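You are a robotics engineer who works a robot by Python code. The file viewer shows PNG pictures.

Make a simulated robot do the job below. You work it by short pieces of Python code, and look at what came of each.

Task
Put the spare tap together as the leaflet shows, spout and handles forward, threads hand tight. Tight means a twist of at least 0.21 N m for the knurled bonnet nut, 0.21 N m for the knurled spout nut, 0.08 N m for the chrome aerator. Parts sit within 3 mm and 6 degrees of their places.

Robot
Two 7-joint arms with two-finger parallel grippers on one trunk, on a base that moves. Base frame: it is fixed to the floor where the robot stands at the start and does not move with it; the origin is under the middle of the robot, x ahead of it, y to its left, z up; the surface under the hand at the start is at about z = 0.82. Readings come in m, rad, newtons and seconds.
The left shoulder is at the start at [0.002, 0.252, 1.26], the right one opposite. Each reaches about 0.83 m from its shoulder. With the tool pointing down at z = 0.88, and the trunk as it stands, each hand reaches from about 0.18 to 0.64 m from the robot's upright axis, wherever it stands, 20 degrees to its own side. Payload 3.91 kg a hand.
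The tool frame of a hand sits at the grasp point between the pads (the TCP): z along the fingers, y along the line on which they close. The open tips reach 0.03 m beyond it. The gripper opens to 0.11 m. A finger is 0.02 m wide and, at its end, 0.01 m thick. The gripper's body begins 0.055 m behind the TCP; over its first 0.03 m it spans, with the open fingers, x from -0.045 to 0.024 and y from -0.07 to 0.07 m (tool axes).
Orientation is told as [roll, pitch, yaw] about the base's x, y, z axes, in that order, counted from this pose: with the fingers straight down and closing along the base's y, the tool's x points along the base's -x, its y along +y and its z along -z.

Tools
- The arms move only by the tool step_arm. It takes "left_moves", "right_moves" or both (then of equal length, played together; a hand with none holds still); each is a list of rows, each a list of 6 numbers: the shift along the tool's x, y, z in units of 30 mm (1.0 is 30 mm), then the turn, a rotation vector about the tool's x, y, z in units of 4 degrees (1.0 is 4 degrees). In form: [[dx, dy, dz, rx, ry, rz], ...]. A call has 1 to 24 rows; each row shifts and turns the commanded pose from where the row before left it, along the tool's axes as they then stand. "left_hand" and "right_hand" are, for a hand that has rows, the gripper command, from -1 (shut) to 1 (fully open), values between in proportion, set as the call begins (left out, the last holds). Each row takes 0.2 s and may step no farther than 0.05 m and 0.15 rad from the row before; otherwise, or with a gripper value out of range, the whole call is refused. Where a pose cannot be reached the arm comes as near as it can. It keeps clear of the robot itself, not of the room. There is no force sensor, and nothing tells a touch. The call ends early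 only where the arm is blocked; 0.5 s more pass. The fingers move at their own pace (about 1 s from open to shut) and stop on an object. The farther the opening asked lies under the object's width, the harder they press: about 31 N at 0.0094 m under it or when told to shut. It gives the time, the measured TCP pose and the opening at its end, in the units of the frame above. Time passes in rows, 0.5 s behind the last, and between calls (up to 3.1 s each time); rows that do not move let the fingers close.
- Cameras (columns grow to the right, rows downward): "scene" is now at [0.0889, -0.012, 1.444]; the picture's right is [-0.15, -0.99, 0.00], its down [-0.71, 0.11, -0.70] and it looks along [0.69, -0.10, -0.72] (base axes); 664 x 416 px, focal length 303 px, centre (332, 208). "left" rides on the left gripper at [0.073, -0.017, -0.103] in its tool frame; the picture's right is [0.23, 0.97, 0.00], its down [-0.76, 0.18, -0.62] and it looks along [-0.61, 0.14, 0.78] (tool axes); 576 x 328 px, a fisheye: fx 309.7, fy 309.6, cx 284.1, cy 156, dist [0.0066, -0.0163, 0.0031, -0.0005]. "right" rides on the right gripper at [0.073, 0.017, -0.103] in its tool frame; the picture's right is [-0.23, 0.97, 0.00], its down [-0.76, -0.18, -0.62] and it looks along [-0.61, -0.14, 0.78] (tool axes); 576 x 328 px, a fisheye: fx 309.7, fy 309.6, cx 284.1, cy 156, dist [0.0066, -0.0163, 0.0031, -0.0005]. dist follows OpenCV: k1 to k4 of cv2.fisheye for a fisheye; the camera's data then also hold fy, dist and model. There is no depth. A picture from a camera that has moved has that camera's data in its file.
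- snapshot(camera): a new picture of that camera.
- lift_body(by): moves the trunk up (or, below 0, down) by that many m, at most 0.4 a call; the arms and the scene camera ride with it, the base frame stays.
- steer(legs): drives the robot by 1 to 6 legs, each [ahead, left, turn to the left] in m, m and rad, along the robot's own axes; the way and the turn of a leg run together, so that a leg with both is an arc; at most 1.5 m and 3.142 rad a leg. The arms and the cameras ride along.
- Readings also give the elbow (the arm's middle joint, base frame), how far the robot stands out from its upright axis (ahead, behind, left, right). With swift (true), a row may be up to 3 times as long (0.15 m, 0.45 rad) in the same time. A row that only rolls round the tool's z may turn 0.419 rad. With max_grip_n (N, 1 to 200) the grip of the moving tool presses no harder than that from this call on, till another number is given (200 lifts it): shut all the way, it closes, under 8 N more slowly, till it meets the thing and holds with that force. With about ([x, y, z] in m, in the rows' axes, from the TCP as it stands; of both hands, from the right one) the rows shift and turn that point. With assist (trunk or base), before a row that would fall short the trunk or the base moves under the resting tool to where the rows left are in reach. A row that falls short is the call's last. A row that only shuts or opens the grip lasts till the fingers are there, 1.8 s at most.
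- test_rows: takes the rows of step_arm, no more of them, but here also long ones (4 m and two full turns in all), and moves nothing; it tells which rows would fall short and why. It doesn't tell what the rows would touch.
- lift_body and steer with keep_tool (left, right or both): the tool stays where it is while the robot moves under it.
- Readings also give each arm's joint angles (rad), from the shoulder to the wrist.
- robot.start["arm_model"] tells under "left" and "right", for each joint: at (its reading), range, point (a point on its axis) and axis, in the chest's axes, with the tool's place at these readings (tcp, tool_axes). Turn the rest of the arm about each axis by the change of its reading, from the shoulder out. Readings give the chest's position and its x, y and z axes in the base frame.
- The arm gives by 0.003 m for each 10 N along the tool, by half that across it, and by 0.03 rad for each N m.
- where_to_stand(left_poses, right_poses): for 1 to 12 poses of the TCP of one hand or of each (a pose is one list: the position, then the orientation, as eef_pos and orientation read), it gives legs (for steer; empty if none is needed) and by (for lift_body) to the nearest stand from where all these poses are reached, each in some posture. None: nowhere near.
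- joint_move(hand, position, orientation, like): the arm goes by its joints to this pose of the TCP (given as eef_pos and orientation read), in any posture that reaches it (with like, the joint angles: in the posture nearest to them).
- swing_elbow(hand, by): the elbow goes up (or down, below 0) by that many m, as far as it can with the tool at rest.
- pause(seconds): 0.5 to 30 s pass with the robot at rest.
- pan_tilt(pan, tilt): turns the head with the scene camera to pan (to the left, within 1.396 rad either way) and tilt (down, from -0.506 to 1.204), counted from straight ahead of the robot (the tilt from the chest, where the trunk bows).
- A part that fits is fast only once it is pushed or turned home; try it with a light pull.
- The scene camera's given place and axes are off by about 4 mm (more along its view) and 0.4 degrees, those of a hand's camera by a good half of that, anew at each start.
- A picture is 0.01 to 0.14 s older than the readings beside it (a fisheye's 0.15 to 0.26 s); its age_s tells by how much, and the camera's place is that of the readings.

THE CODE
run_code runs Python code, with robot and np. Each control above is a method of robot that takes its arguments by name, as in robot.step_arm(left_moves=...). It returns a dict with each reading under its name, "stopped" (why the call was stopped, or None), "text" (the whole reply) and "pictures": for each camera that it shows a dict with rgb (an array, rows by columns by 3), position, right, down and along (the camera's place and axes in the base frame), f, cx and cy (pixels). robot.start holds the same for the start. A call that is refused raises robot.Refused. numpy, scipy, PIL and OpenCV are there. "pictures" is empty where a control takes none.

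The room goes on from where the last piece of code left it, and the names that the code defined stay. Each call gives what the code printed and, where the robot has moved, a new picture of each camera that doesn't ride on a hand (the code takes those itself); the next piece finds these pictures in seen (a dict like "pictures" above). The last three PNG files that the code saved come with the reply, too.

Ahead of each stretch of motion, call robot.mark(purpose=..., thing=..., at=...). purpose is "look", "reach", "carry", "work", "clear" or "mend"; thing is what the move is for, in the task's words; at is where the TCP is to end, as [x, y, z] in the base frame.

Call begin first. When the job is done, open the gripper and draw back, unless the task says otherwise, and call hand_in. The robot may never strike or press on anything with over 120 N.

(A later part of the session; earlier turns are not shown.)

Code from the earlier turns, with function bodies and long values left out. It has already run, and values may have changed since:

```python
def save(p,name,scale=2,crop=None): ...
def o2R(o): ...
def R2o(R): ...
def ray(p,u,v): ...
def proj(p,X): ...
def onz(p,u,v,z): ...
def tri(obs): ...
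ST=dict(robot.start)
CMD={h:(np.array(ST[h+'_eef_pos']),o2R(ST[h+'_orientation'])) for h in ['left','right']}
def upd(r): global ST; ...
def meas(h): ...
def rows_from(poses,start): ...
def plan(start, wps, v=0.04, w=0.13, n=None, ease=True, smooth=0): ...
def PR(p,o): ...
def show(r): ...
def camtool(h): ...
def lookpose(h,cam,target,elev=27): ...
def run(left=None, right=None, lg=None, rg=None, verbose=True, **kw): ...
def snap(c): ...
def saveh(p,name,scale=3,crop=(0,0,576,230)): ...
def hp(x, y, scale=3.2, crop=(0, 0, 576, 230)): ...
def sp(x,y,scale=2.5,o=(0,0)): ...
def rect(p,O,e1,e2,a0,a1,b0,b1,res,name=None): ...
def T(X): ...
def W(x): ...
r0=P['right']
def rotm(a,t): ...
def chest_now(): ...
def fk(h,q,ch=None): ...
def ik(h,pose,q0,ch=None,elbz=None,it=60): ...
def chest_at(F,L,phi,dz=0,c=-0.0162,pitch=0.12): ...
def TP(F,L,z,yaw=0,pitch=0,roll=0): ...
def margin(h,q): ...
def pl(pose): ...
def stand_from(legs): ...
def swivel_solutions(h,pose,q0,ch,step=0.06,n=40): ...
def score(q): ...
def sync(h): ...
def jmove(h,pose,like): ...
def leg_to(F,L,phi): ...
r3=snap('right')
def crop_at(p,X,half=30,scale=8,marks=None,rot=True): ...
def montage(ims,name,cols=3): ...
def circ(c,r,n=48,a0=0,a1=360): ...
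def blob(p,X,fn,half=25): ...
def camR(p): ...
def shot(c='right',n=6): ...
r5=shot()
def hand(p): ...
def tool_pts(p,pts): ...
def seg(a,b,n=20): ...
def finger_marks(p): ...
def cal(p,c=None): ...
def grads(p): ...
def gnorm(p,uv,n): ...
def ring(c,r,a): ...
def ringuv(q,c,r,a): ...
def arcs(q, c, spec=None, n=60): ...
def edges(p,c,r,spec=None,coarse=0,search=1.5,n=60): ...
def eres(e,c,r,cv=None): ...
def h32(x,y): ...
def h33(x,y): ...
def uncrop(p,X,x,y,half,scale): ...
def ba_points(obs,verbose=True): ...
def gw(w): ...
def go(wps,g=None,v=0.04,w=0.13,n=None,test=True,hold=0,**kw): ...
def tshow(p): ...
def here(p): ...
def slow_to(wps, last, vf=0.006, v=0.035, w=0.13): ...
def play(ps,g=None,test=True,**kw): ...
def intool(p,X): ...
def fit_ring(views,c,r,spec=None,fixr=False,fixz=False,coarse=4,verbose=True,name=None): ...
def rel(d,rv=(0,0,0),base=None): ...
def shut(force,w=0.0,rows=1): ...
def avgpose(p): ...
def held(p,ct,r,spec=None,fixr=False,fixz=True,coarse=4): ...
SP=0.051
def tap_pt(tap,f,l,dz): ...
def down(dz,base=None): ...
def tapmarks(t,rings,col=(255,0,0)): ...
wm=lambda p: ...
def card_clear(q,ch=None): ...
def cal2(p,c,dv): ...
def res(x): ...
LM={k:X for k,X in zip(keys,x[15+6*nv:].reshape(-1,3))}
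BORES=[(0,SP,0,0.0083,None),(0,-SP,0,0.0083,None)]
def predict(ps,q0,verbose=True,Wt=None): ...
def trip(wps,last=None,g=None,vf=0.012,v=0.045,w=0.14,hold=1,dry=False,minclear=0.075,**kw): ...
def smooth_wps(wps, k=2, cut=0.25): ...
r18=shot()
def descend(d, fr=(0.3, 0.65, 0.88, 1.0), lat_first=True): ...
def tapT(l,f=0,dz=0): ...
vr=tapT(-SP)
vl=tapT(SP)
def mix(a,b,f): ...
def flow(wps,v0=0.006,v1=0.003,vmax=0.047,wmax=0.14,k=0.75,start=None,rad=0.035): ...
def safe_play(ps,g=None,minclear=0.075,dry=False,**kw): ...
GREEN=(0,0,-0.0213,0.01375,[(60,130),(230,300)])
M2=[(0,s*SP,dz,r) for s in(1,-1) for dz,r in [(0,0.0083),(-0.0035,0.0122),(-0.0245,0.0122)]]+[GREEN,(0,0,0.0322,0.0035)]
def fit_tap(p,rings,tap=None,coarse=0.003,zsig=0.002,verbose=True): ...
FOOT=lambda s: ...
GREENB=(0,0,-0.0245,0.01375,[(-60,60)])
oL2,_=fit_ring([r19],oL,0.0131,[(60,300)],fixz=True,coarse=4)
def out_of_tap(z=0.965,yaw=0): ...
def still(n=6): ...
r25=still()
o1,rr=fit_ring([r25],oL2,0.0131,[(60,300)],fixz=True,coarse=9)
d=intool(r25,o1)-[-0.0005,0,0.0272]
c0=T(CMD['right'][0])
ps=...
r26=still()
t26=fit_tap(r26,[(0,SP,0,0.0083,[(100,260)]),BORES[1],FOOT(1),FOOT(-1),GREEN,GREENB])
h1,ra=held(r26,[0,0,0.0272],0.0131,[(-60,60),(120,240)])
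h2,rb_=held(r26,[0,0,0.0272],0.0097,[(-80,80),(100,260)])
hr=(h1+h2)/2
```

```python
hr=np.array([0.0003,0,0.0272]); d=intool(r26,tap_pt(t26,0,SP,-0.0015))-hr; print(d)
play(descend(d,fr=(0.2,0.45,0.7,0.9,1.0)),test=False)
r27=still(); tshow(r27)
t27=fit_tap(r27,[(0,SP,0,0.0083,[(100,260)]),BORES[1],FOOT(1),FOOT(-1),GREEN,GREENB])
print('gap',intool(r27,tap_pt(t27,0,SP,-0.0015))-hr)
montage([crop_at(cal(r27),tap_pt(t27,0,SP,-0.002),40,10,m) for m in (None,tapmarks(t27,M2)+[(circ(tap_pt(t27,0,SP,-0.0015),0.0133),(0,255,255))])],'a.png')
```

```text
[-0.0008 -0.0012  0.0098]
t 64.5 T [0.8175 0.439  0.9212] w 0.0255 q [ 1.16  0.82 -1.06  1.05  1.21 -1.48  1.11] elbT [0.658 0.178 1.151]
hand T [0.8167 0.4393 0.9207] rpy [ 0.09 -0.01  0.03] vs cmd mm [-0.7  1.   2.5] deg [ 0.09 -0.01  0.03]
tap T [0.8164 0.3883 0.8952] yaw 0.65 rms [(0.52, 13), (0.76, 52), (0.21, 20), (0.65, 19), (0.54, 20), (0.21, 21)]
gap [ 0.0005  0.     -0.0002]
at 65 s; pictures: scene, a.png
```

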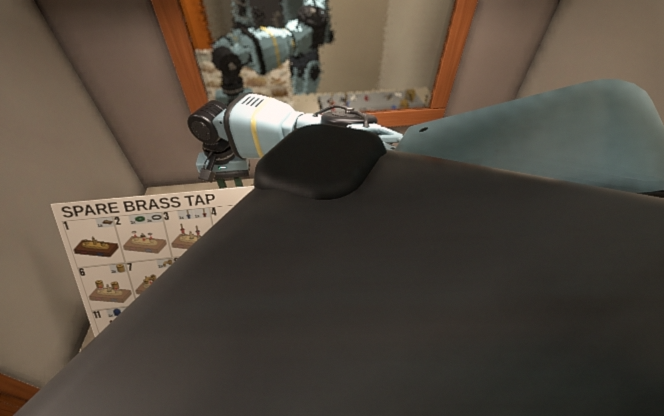

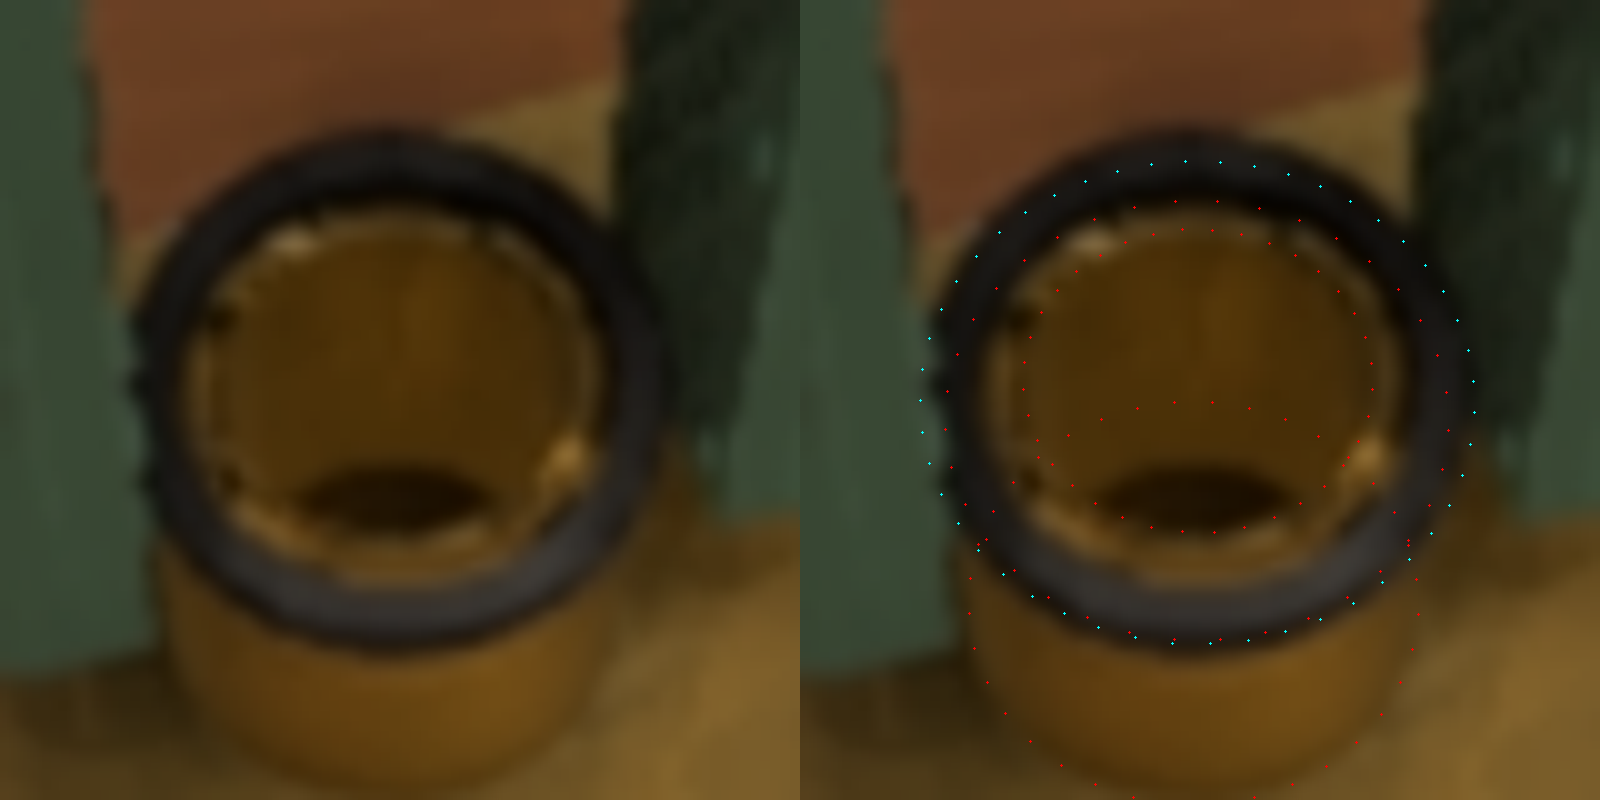

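```python
robot.mark(purpose='clear',thing='O-ring',at=[float(x) for x in W([vl[0],vl[1],0.97])])
play([rel([-0.0003,0,-0.0005])]*3,g=0.036,test=False)
r28=still(); tshow(r28)
t28=fit_tap(r28,[BORES[0],BORES[1],FOOT(1),FOOT(-1),GREEN,GREENB])
montage([crop_at(cal(r28),tap_pt(t28,0,SP,-0.002),40,10,m) for m in (None,tapmarks(t28,M2)+[(circ(tap_pt(t28,0,SP,-0.0015),0.0133),(0,255,255))])],'a.png')
montage([crop_at(cal(p),LM[k]-[0,0,0.035],h,s) for p,k,h,s in ((r3,'rstem',30,10),(r3,'bstem',30,10),(r18,'bstem',50,6),(r0,'bstem',30,10),(r18,'rstem',50,6))],'b.png')
```

```text
t 66.0 T [0.8181 0.4362 0.9196] w 0.0352 q [ 1.15  0.82 -1.05  1.05  1.21 -1.48  1.11] elbT [0.658 0.177 1.146]
hand T [0.8177 0.4389 0.9187] rpy [ 0.09 -0.27  0.14] vs cmd mm [ 0.1  0.7 -0. ] deg [ 0.09 -0.27  0.14]
tap T [0.8175 0.3891 0.8947] yaw 0.59 rms [(0.53, 35), (0.71, 53), (0.28, 18), (0.61, 17), (0.49, 15), (0.23, 20)]
at 67 s; pictures: scene, a.png, b.png
```

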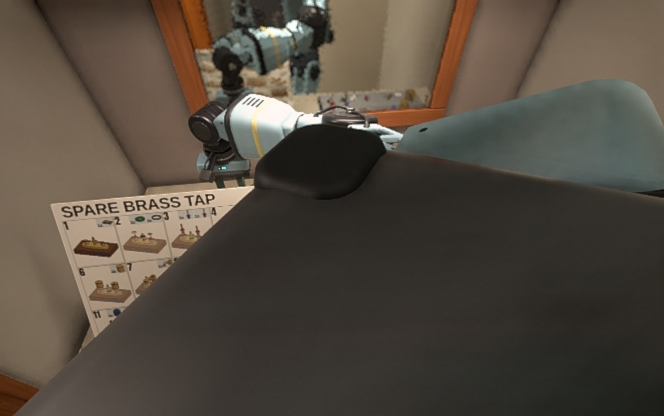

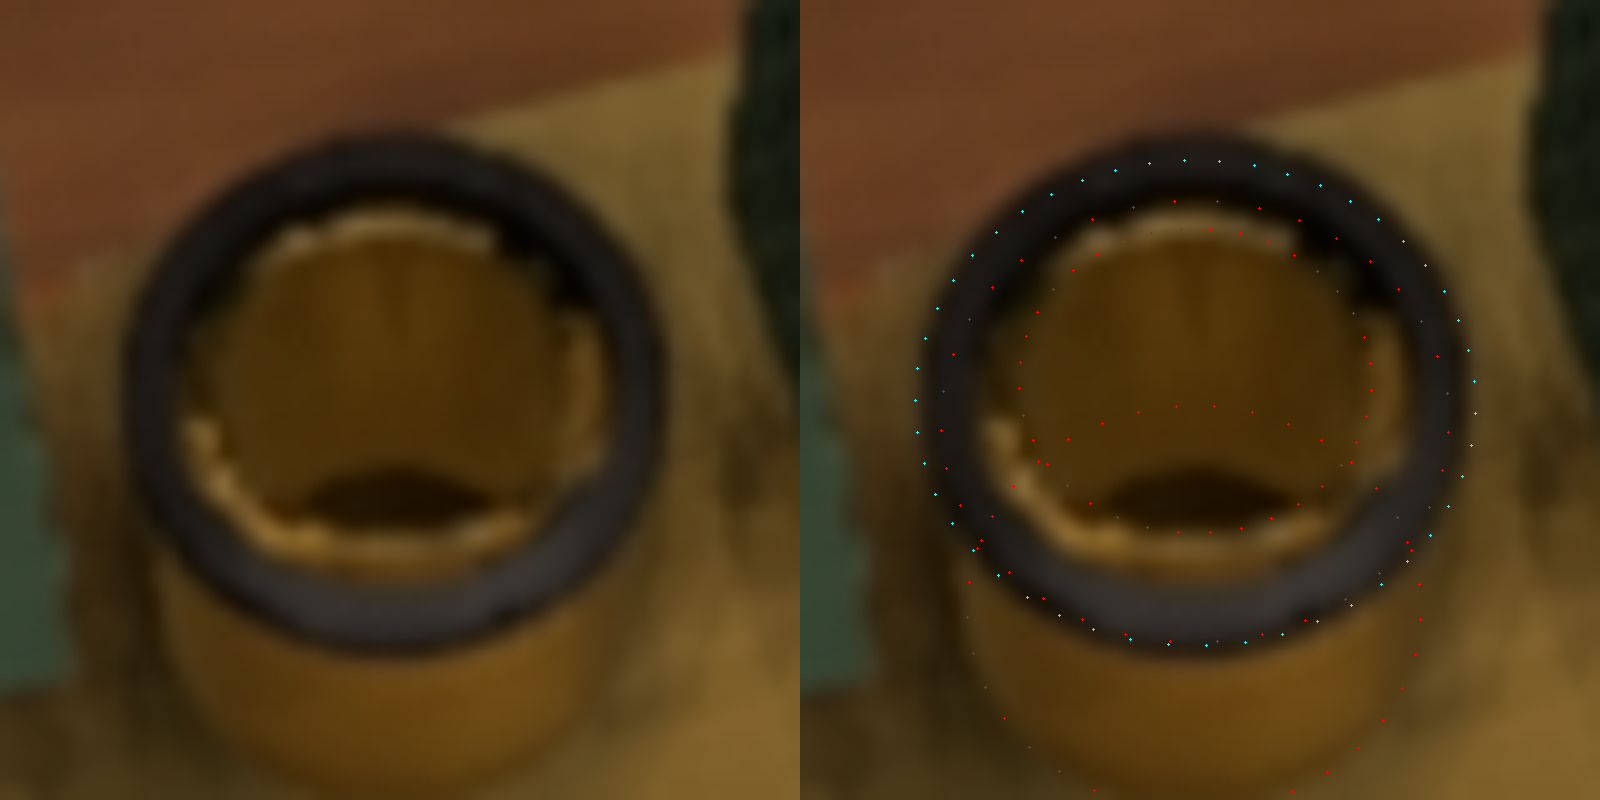

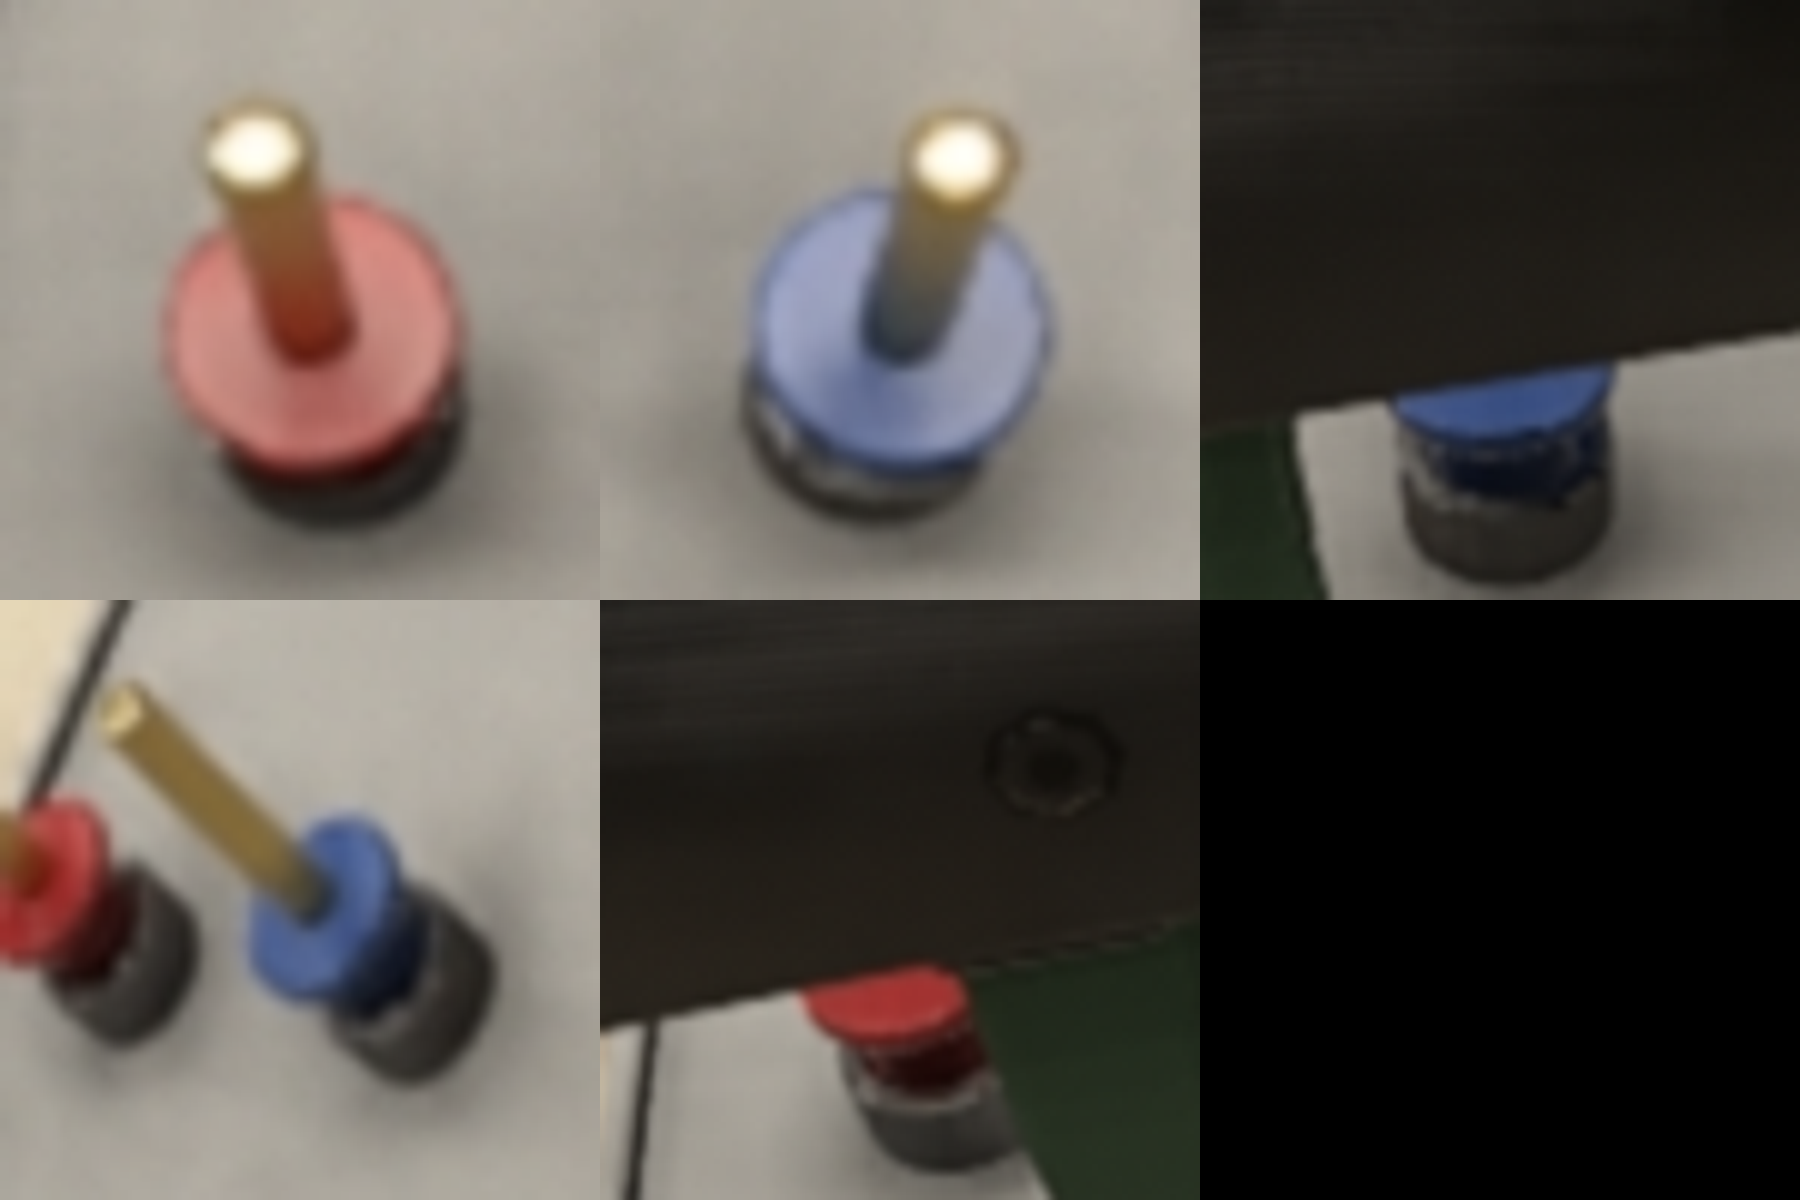

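```python
robot.mark(purpose='mend',thing='O-ring',at=[float(x) for x in W([vl[0]+0.004,vl[1],0.924])])
d=intool(r28,tap_pt(t28,0.004,SP,0))-[0,0,0.03]; print(d)
g=rel(d)
play([down(-0.006),down(-0.007,g)],test=False)
play([down(-0.0075,g),down(-0.007,g),down(-0.004,g),down(-0.0015,g),down(0.0005,g),down(0.0015,g),down(0.0015,g)],g=0.011,test=False)
tshow(shot(n=1))
play([down(-0.004,g),down(-0.014,g),down(-0.025,g)],g=0.036,test=False)
r29=still(); tshow(r29)
t29=fit_tap(r29,[BORES[0],BORES[1],FOOT(1),FOOT(-1),GREEN,GREENB])
montage([crop_at(cal(r29),tap_pt(t29,0,s*SP,-0.002),32,12,m) for s in(1,-1) for m in (None,[(circ(tap_pt(t29,0,s*SP,-0.001),0.0134),(0,255,255))])],'a.png',2)
```

```text
[-0.0031  0.0012 -0.006 ]
t 67.4 T [0.8233 0.438  0.9333] w 0.0352 q [ 1.18  0.82 -1.05  1.04  1.21 -1.51  1.1 ] elbT [0.661 0.181 1.154]
t 70.1 T [0.8225 0.4407 0.9307] w 0.0115 q [ 1.17  0.81 -1.05  1.03  1.2  -1.5   1.09] elbT [0.657 0.177 1.154]
hand T [0.8228 0.4415 0.9287] rpy [ 0.24 -0.34  0.05] vs cmd mm [2.  2.1 5.4] deg [ 0.24 -0.34  0.05]
t 71.9 T [0.8226 0.4388 0.9519] w 0.0359 q [ 1.19  0.84 -1.03  1.06  1.22 -1.54  1.1 ] elbT [0.659 0.176 1.158]
hand T [0.8215 0.4387 0.9504] rpy [0.36 0.03 0.02] vs cmd mm [ 0.8 -0.7  0.6] deg [0.36 0.03 0.02]
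tap T [0.8166 0.3878 0.8946] yaw 0.68 rms [(0.47, 35), (0.48, 42), (0.35, 18), (0.45, 17), (0.59, 20), (0.26, 21)]
at 72 s; pictures: scene, a.png
```

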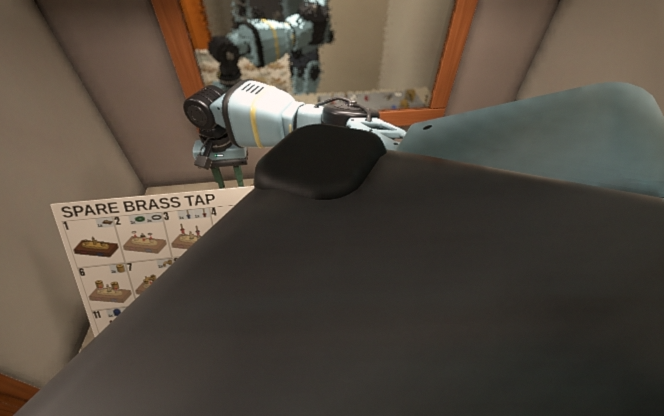

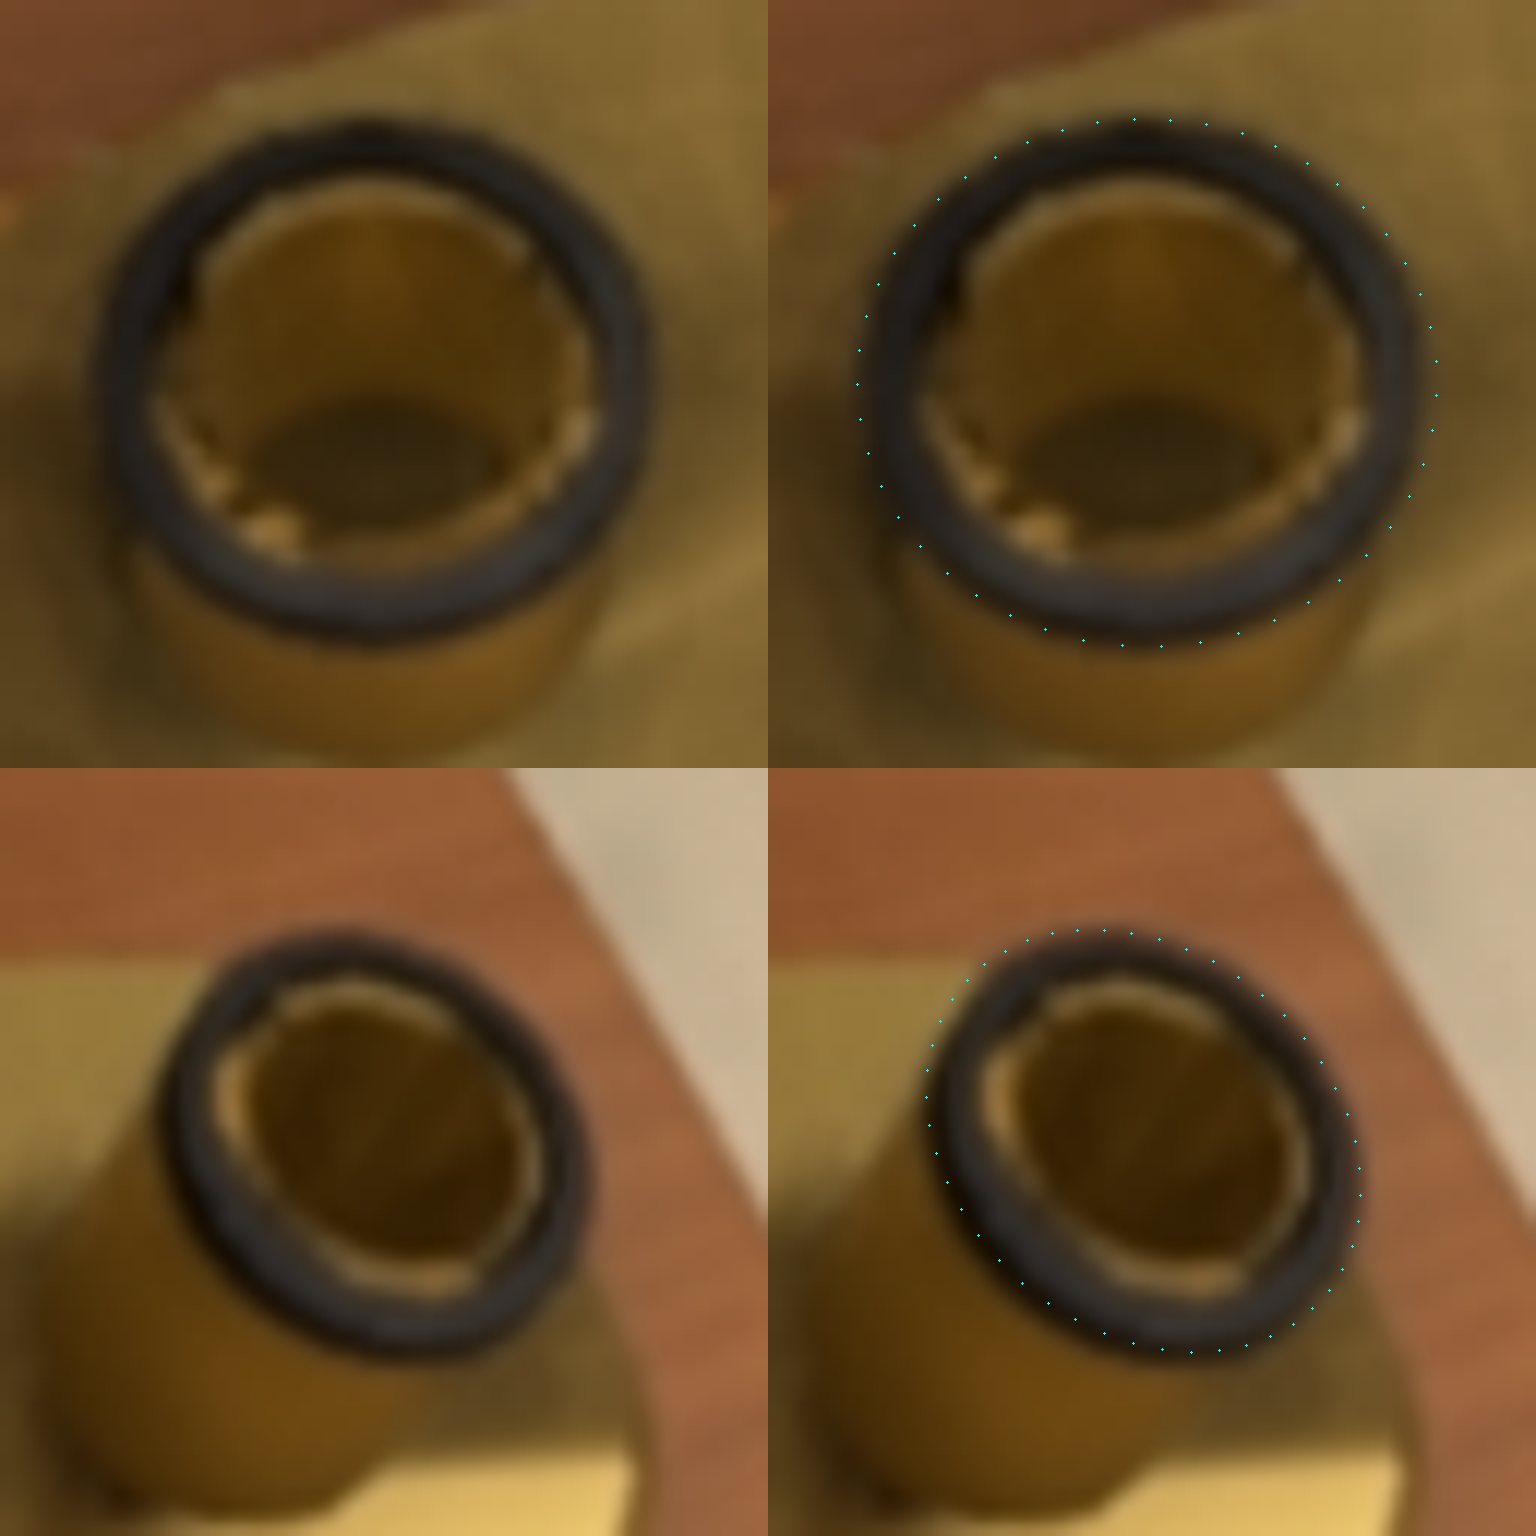

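```python
bs=LM['bstem']; rs=LM['rstem']
bf,rf=fit_ring([r0,r3],bs-[0,0,0.042],0.0118,[(-150,150)],coarse=3)
rf_c,_=fit_ring([r3],np.r_[rs[:2],bf[2]],rf,[(-150,150)],coarse=3,fixz=True)
def cm(c,top): return [(circ(c,rf,36),(255,255,0)),(circ(c-[0,0,0.003],rf,36),(255,255,0)),(circ(top,0.004,20),(255,0,0)),(circ(np.r_[c[:2],0.826],0.0112,36),(0,255,0)),(circ(np.r_[c[:2],0.836],0.0112,36),(0,255,0)),(circ(np.r_[c[:2],0.836],0.0078,36),(255,0,0))]
montage([crop_at(cal(p),c,h,s,cm(c,tp)) for p,c,tp,h,s in ((r3,bf,bs,30,10),(r0,bf,bs,30,10),(r18,bf-[0,0,0.01],bs,30,10))]+[crop_at(cal(r18),bf-[0,0,0.01],30,10,cm(bf,bs)),crop_at(cal(r18),rf_c-[0,0,0.01],30,10,cm(rf_c,rs))],'a.png')
```

```text
ring T [0.597  0.0397 0.8518] r 0.01119 rms [(0.58, 34), (0.21, 50)]
ring T [0.5958 0.0989 0.8518] r 0.01122 rms [(0.21, 41)]
at 72 s; pictures: a.png
```

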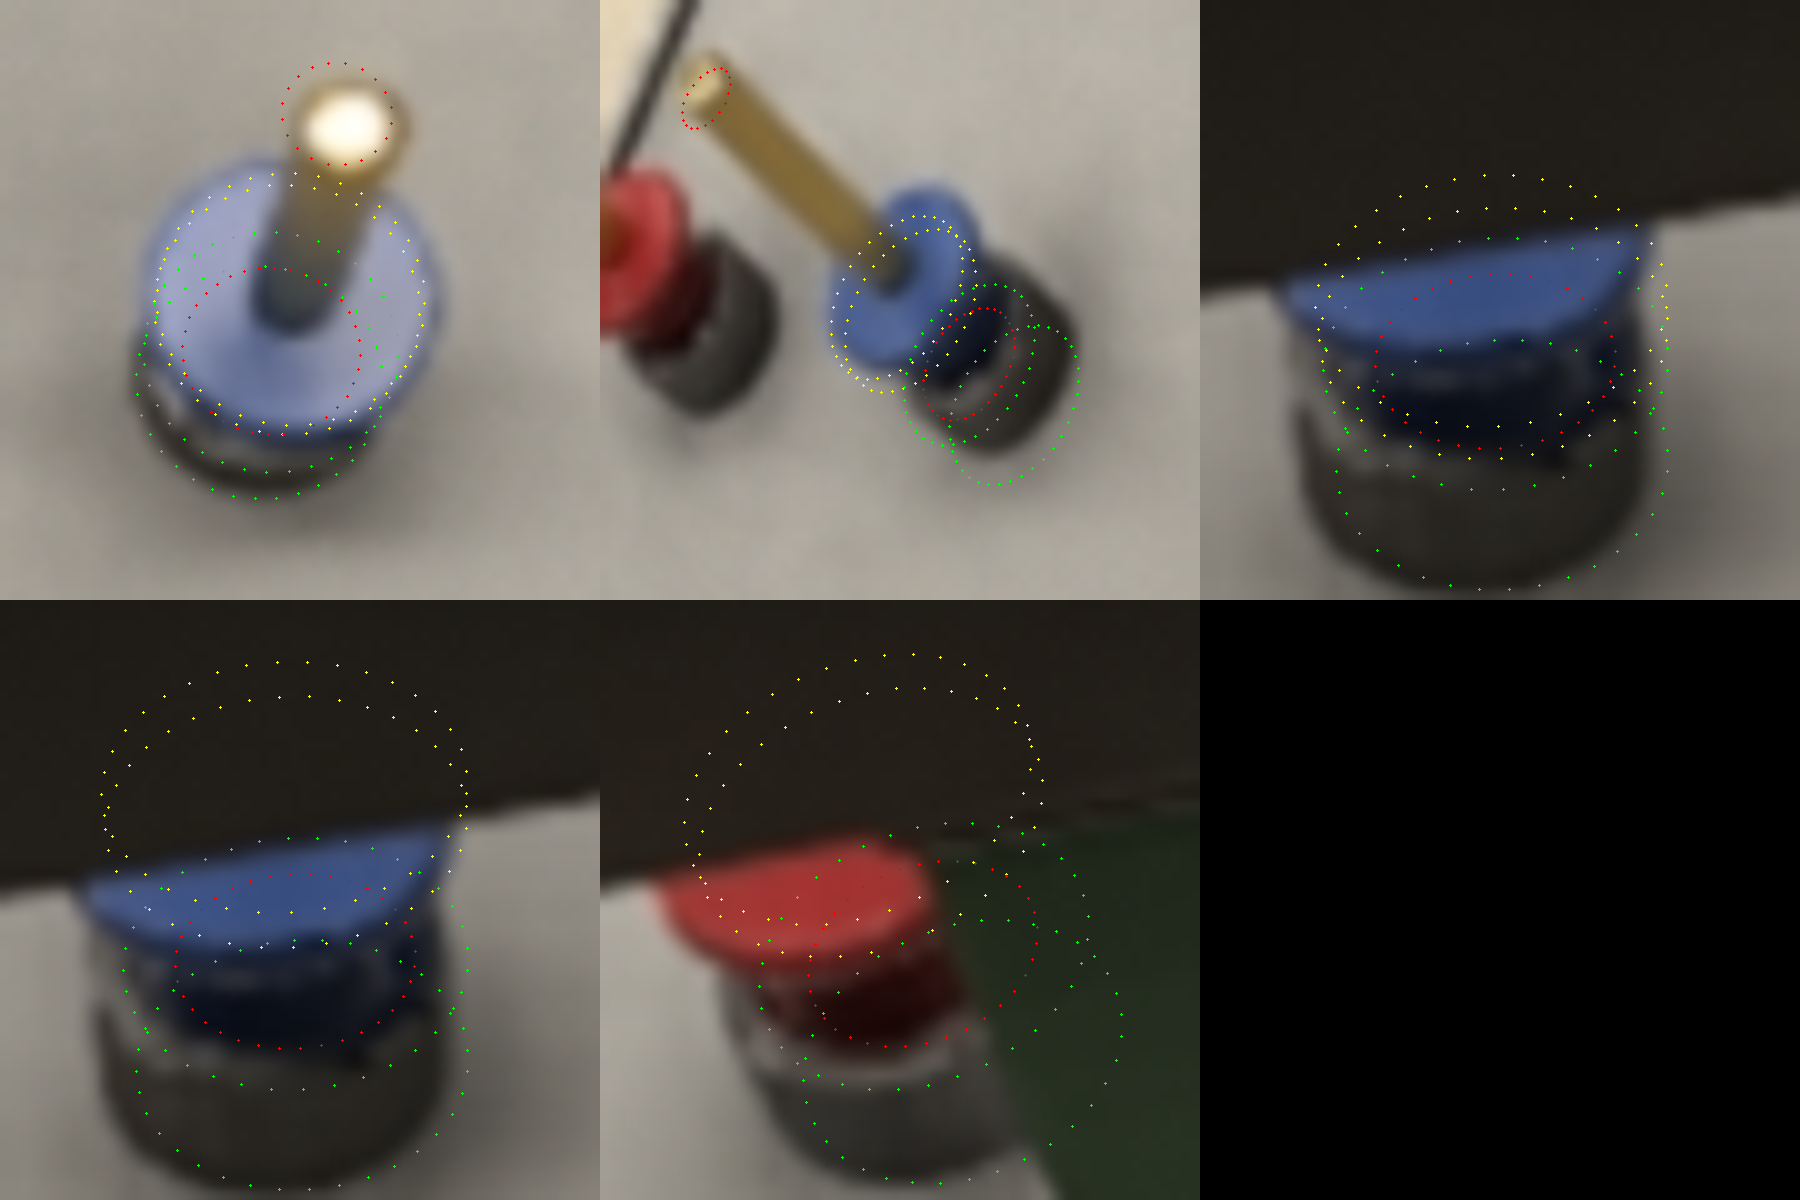

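```python
robot.mark(purpose='reach',thing='blue cartridge',at=[float(x) for x in W([0.598,0.041,0.881])])
c0=T(CMD['right'][0])
ps=flow([TP(c0[0],c0[1],0.972),TP(0.79,0.18,0.97),TP(0.62,0.045,0.945),TP(0.598,0.041,0.93),TP(0.598,0.041,0.905)],v0=0.015,v1=0.005,rad=0.02)
print(np.round([T(p[0]) for p in ps],3))
safe_play(ps,g=0.030)
r30=still(); tshow(r30); saveh(r30,'a.png',3.2)
```

```text
[[0.82  0.436 0.964]
 [0.816 0.403 0.971]
 [0.811 0.359 0.971]
 [0.806 0.315 0.971]
 [0.801 0.271 0.971]
 [0.795 0.228 0.97 ]
 [0.784 0.185 0.969]
 [0.755 0.153 0.965]
 [0.721 0.125 0.96 ]
 [0.687 0.098 0.955]
 [0.652 0.071 0.95 ]
 [0.617 0.046 0.941]
 [0.599 0.041 0.922]
 [0.598 0.041 0.91 ]
 [0.598 0.041 0.905]]
end q [ 0.71  2.04 -1.68  2.31  1.07 -0.57  1.48] elb [ 0.558 -0.109  1.362] min clear 0.096 at row 0 max j2 2.13 min margin [1.76 0.44 0.88 0.18 1.27 0.43 1.52] err 0.0
rows 15
t 75.8 T [0.5999 0.0419 0.907 ] w 0.0297 q [ 0.73  2.05 -1.69  2.31  1.08 -0.58  1.46] elbT [ 0.557 -0.112  1.36 ]
hand T [0.5998 0.0415 0.9063] rpy [-0.   -0.21  0.09] vs cmd mm [1.8 0.5 1.3] deg [-0.   -0.21  0.09]
at 76 s; pictures: scene, a.png
```

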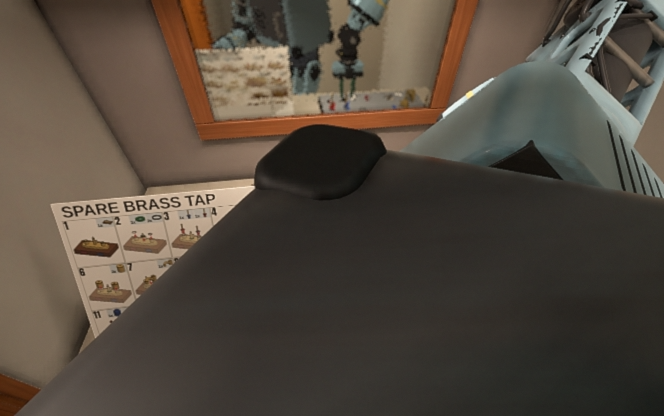

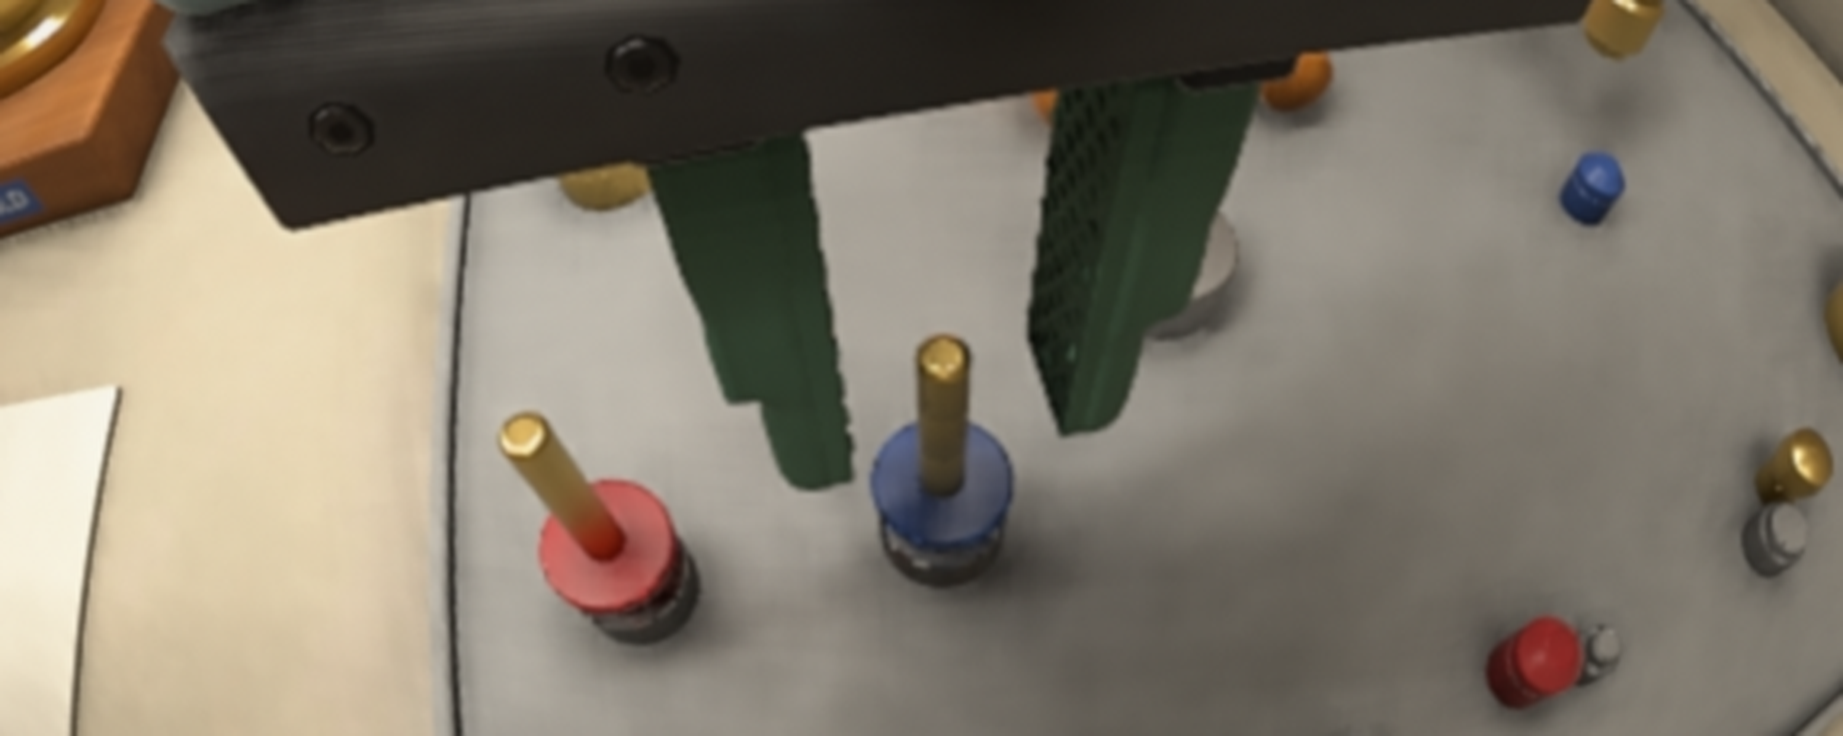

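```python
FL=[(-160,160)]
bf,rf=fit_ring([r0,r3,r30],np.r_[bs[:2],0.850],0.0122,[(70,160),(200,290)],coarse=2)
rfc,_=fit_ring([r3,r30],np.r_[rs[:2],0.850],0.0122,[(70,160),(200,290)],coarse=2)
st,rst=fit_ring([r3,r30],bs,0.004,[(70,290)],coarse=2); print(T(tri([(cal(r30),*h32(943,358)),(cal(r0),*h33(64,345)),(cal(r3),*h32(1072,546)),(cal(r5),*h32(327,705))])[0]))
b30,r_=fit_ring([r30],bf,rf,[(70,160),(200,290)],fixz=True); print(intool(r30,b30))
r30c,r_=fit_ring([r30],np.r_[rfc[:2],bf[2]],rf,[(70,160),(200,290)],fixz=True)
def cm(c): return [(circ(c,rf,36),(255,255,0)),(circ(c,0.004,20),(255,255,0)),(circ(c+[0,0,0.040],0.004,20),(255,0,0)),(circ(np.r_[c[:2],0.826],0.0115,36),(0,255,0))]
montage([crop_at(cal(r30),c+[0,0,0.012],45,9,cm(c)) for c in (r30c,b30)],'a.png')
```

```text
ring T [0.5998 0.0418 0.8488] r 0.01264 rms [(0.68, 25), (0.67, 8), (0.25, 30)]
ring T [0.5962 0.0996 0.8567] r 0.01098 rms [(0.53, 28), (0.26, 15)]
ring T [0.5943 0.0432 0.8987] r 0.00368 rms [(0.66, 10), (0.12, 37)]
[0.5991 0.0408 0.8909]
ring T [0.5995 0.0419 0.8488] r 0.0127 rms [(0.14, 30)]
[0.0005 0.0003 0.0575]
ring T [0.5987 0.1027 0.8488] r 0.01279 rms [(0.1, 30)]
at 76 s; pictures: a.png
```

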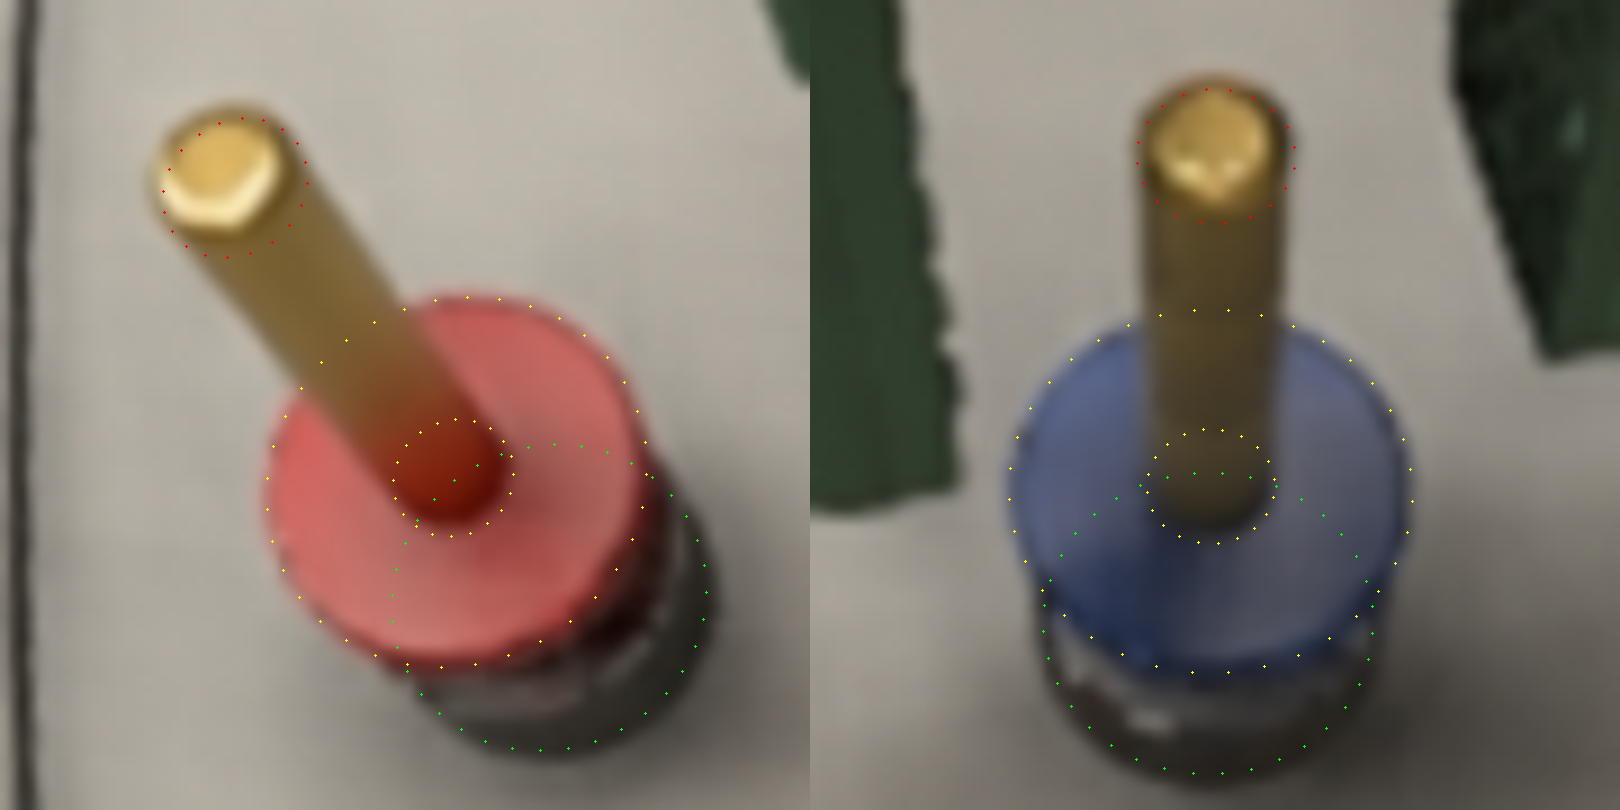

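```python
play(descend([0.0008,0.0003,0.0245],fr=(0.4,0.8,1.0)),test=False,g=0.018)
shut(25)
robot.mark(purpose='carry',thing='blue cartridge',at=[float(x) for x in W([vr[0],vr[1],0.929])])
c0=T(CMD['right'][0])
ps=flow([TP(c0[0],c0[1],0.925),TP(0.66,0.07,0.965),TP(0.79,0.18,0.975),TP(vr[0],vr[1]-0.01,0.975),TP(vr[0],vr[1],0.965),TP(vr[0],vr[1],0.954)],v0=0.004,v1=0.005,rad=0.02)
print(np.round([T(p[0]) for p in ps],3)); safe_play(ps,dry=True)
r31=shot(); tshow(r31); saveh(r31,'a.png',3.2)
```

```text
t 77.2 T [0.5985 0.0404 0.8833] w 0.0178 q [ 0.74  1.98 -1.74  2.27  0.99 -0.56  1.54] elbT [ 0.567 -0.107  1.341]
t 78.0 T [0.5983 0.0408 0.8833] w 0.0069 q [ 0.75  1.98 -1.75  2.27  0.98 -0.56  1.55] elbT [ 0.567 -0.107  1.341]
[[0.597 0.041 0.885]
 [0.597 0.041 0.895]
 [0.603 0.044 0.92 ]
 [0.634 0.058 0.948]
 [0.671 0.081 0.964]
 [0.706 0.109 0.969]
 [0.741 0.139 0.971]
 [0.774 0.17  0.974]
 [0.795 0.211 0.975]
 [0.804 0.255 0.975]
 [0.813 0.301 0.975]
 [0.818 0.331 0.971]
 [0.818 0.337 0.959]
 [0.818 0.337 0.954]]
end q [ 0.99  1.13 -0.92  1.39  1.3  -1.52  1.13] elb [0.662 0.072 1.169] min clear 0.128 at row 13 max j2 2.11 min margin [1.85 0.45 0.82 0.19 1.25 0.46 1.47] err 0.0
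rows 14
hand T [0.5986 0.0421 0.8821] rpy [-0.02 -0.25 -0.03] vs cmd mm [1.4 0.8 1.6] deg [-0.02 -0.25 -0.03]
at 78 s; pictures: scene, a.png
```

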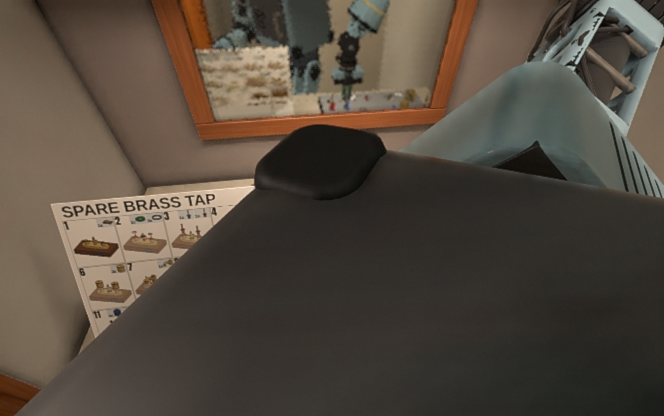

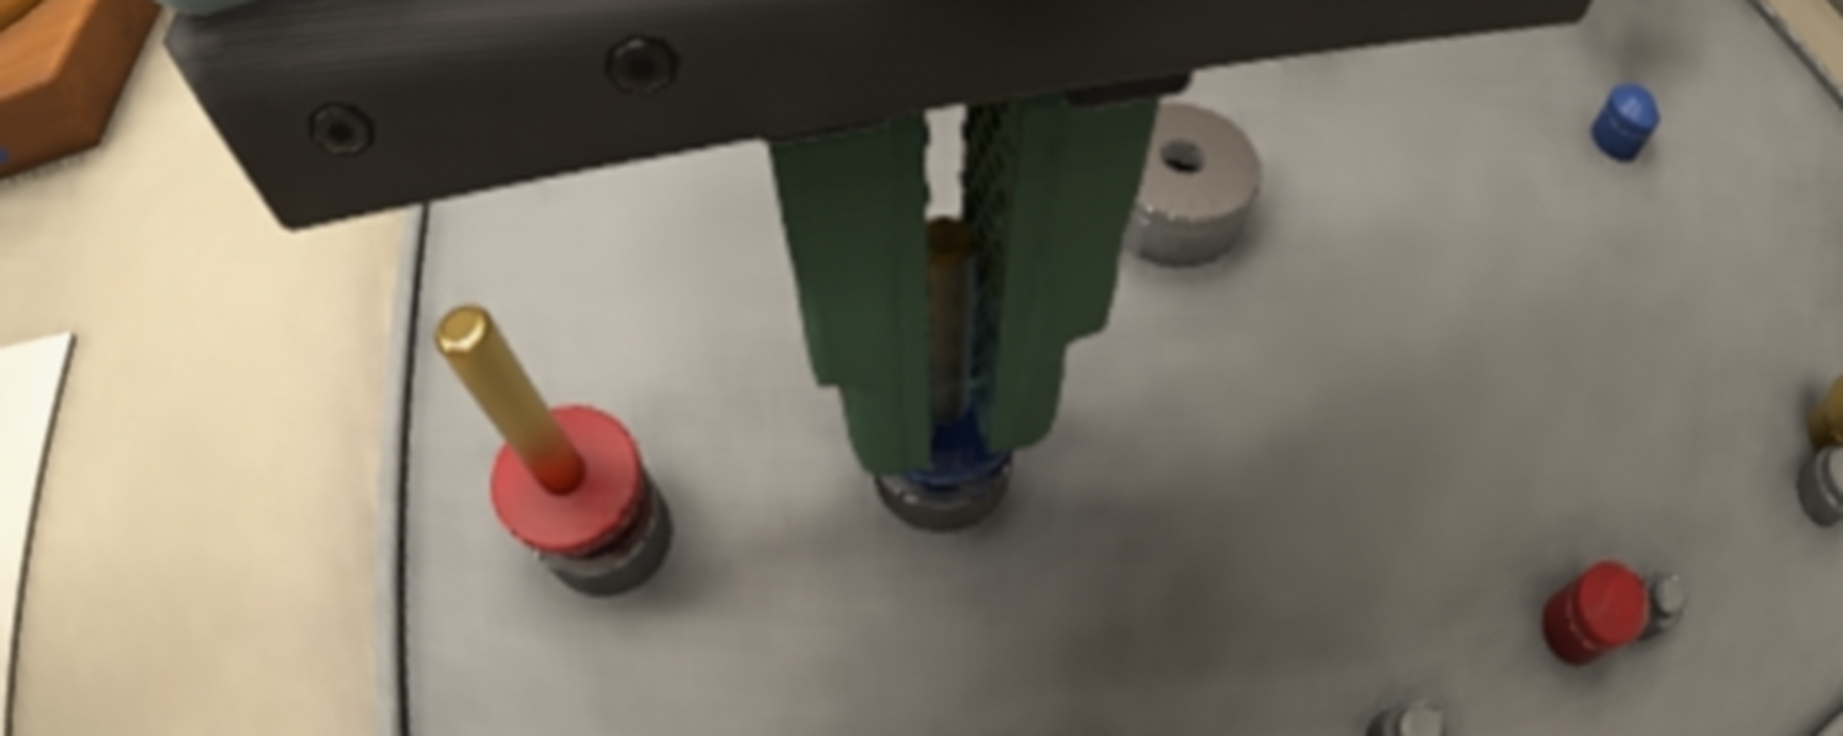

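```python
safe_play(ps)
r32=still(); tshow(r32); saveh(r32,'a.png',3.2)
ORING=lambda s:(0,s*SP,-0.001,0.0134,[(90,270)])
t32=fit_tap(r32,[BORES[0],FOOT(1),FOOT(-1),GREEN,GREENB])
X=tool_pts(r32,[0,0,0.055])
montage([crop_at(cal(r32),tap_pt(t32,0,SP,-0.002),32,10,[(circ(tap_pt(t32,0,SP,-0.001),0.0134),(0,255,255))]),crop_at(cal(r32),X,32,10),crop_at(cal(r32),X,32,10,tapmarks(t32,M2)+[(circ(X,0.0078),(0,255,255)),(circ(tool_pts(r32,[0,0,0.033]),0.0125),(0,255,255))])],'b.png')
```

```text
end q [ 0.99  1.13 -0.92  1.39  1.3  -1.52  1.13] elb [0.662 0.072 1.169] min clear 0.128 at row 13 max j2 2.11 min margin [1.85 0.45 0.82 0.19 1.25 0.46 1.47] err 0.0
rows 14
t 81.8 T [0.8173 0.3346 0.9564] w 0.0068 q [ 0.99  1.14 -0.94  1.41  1.31 -1.51  1.14] elbT [0.662 0.069 1.171]
hand T [0.8172 0.3338 0.9556] rpy [-0.12 -0.17  0.01] vs cmd mm [-0.5 -3.6  1.6] deg [-0.12 -0.17  0.01]
tap T [0.8173 0.3866 0.8928] yaw 0.61 rms [(0.43, 36), (0.44, 13), (0.27, 21), (0.71, 20), (0.25, 21)]
at 82 s; pictures: scene, a.png, b.png
```

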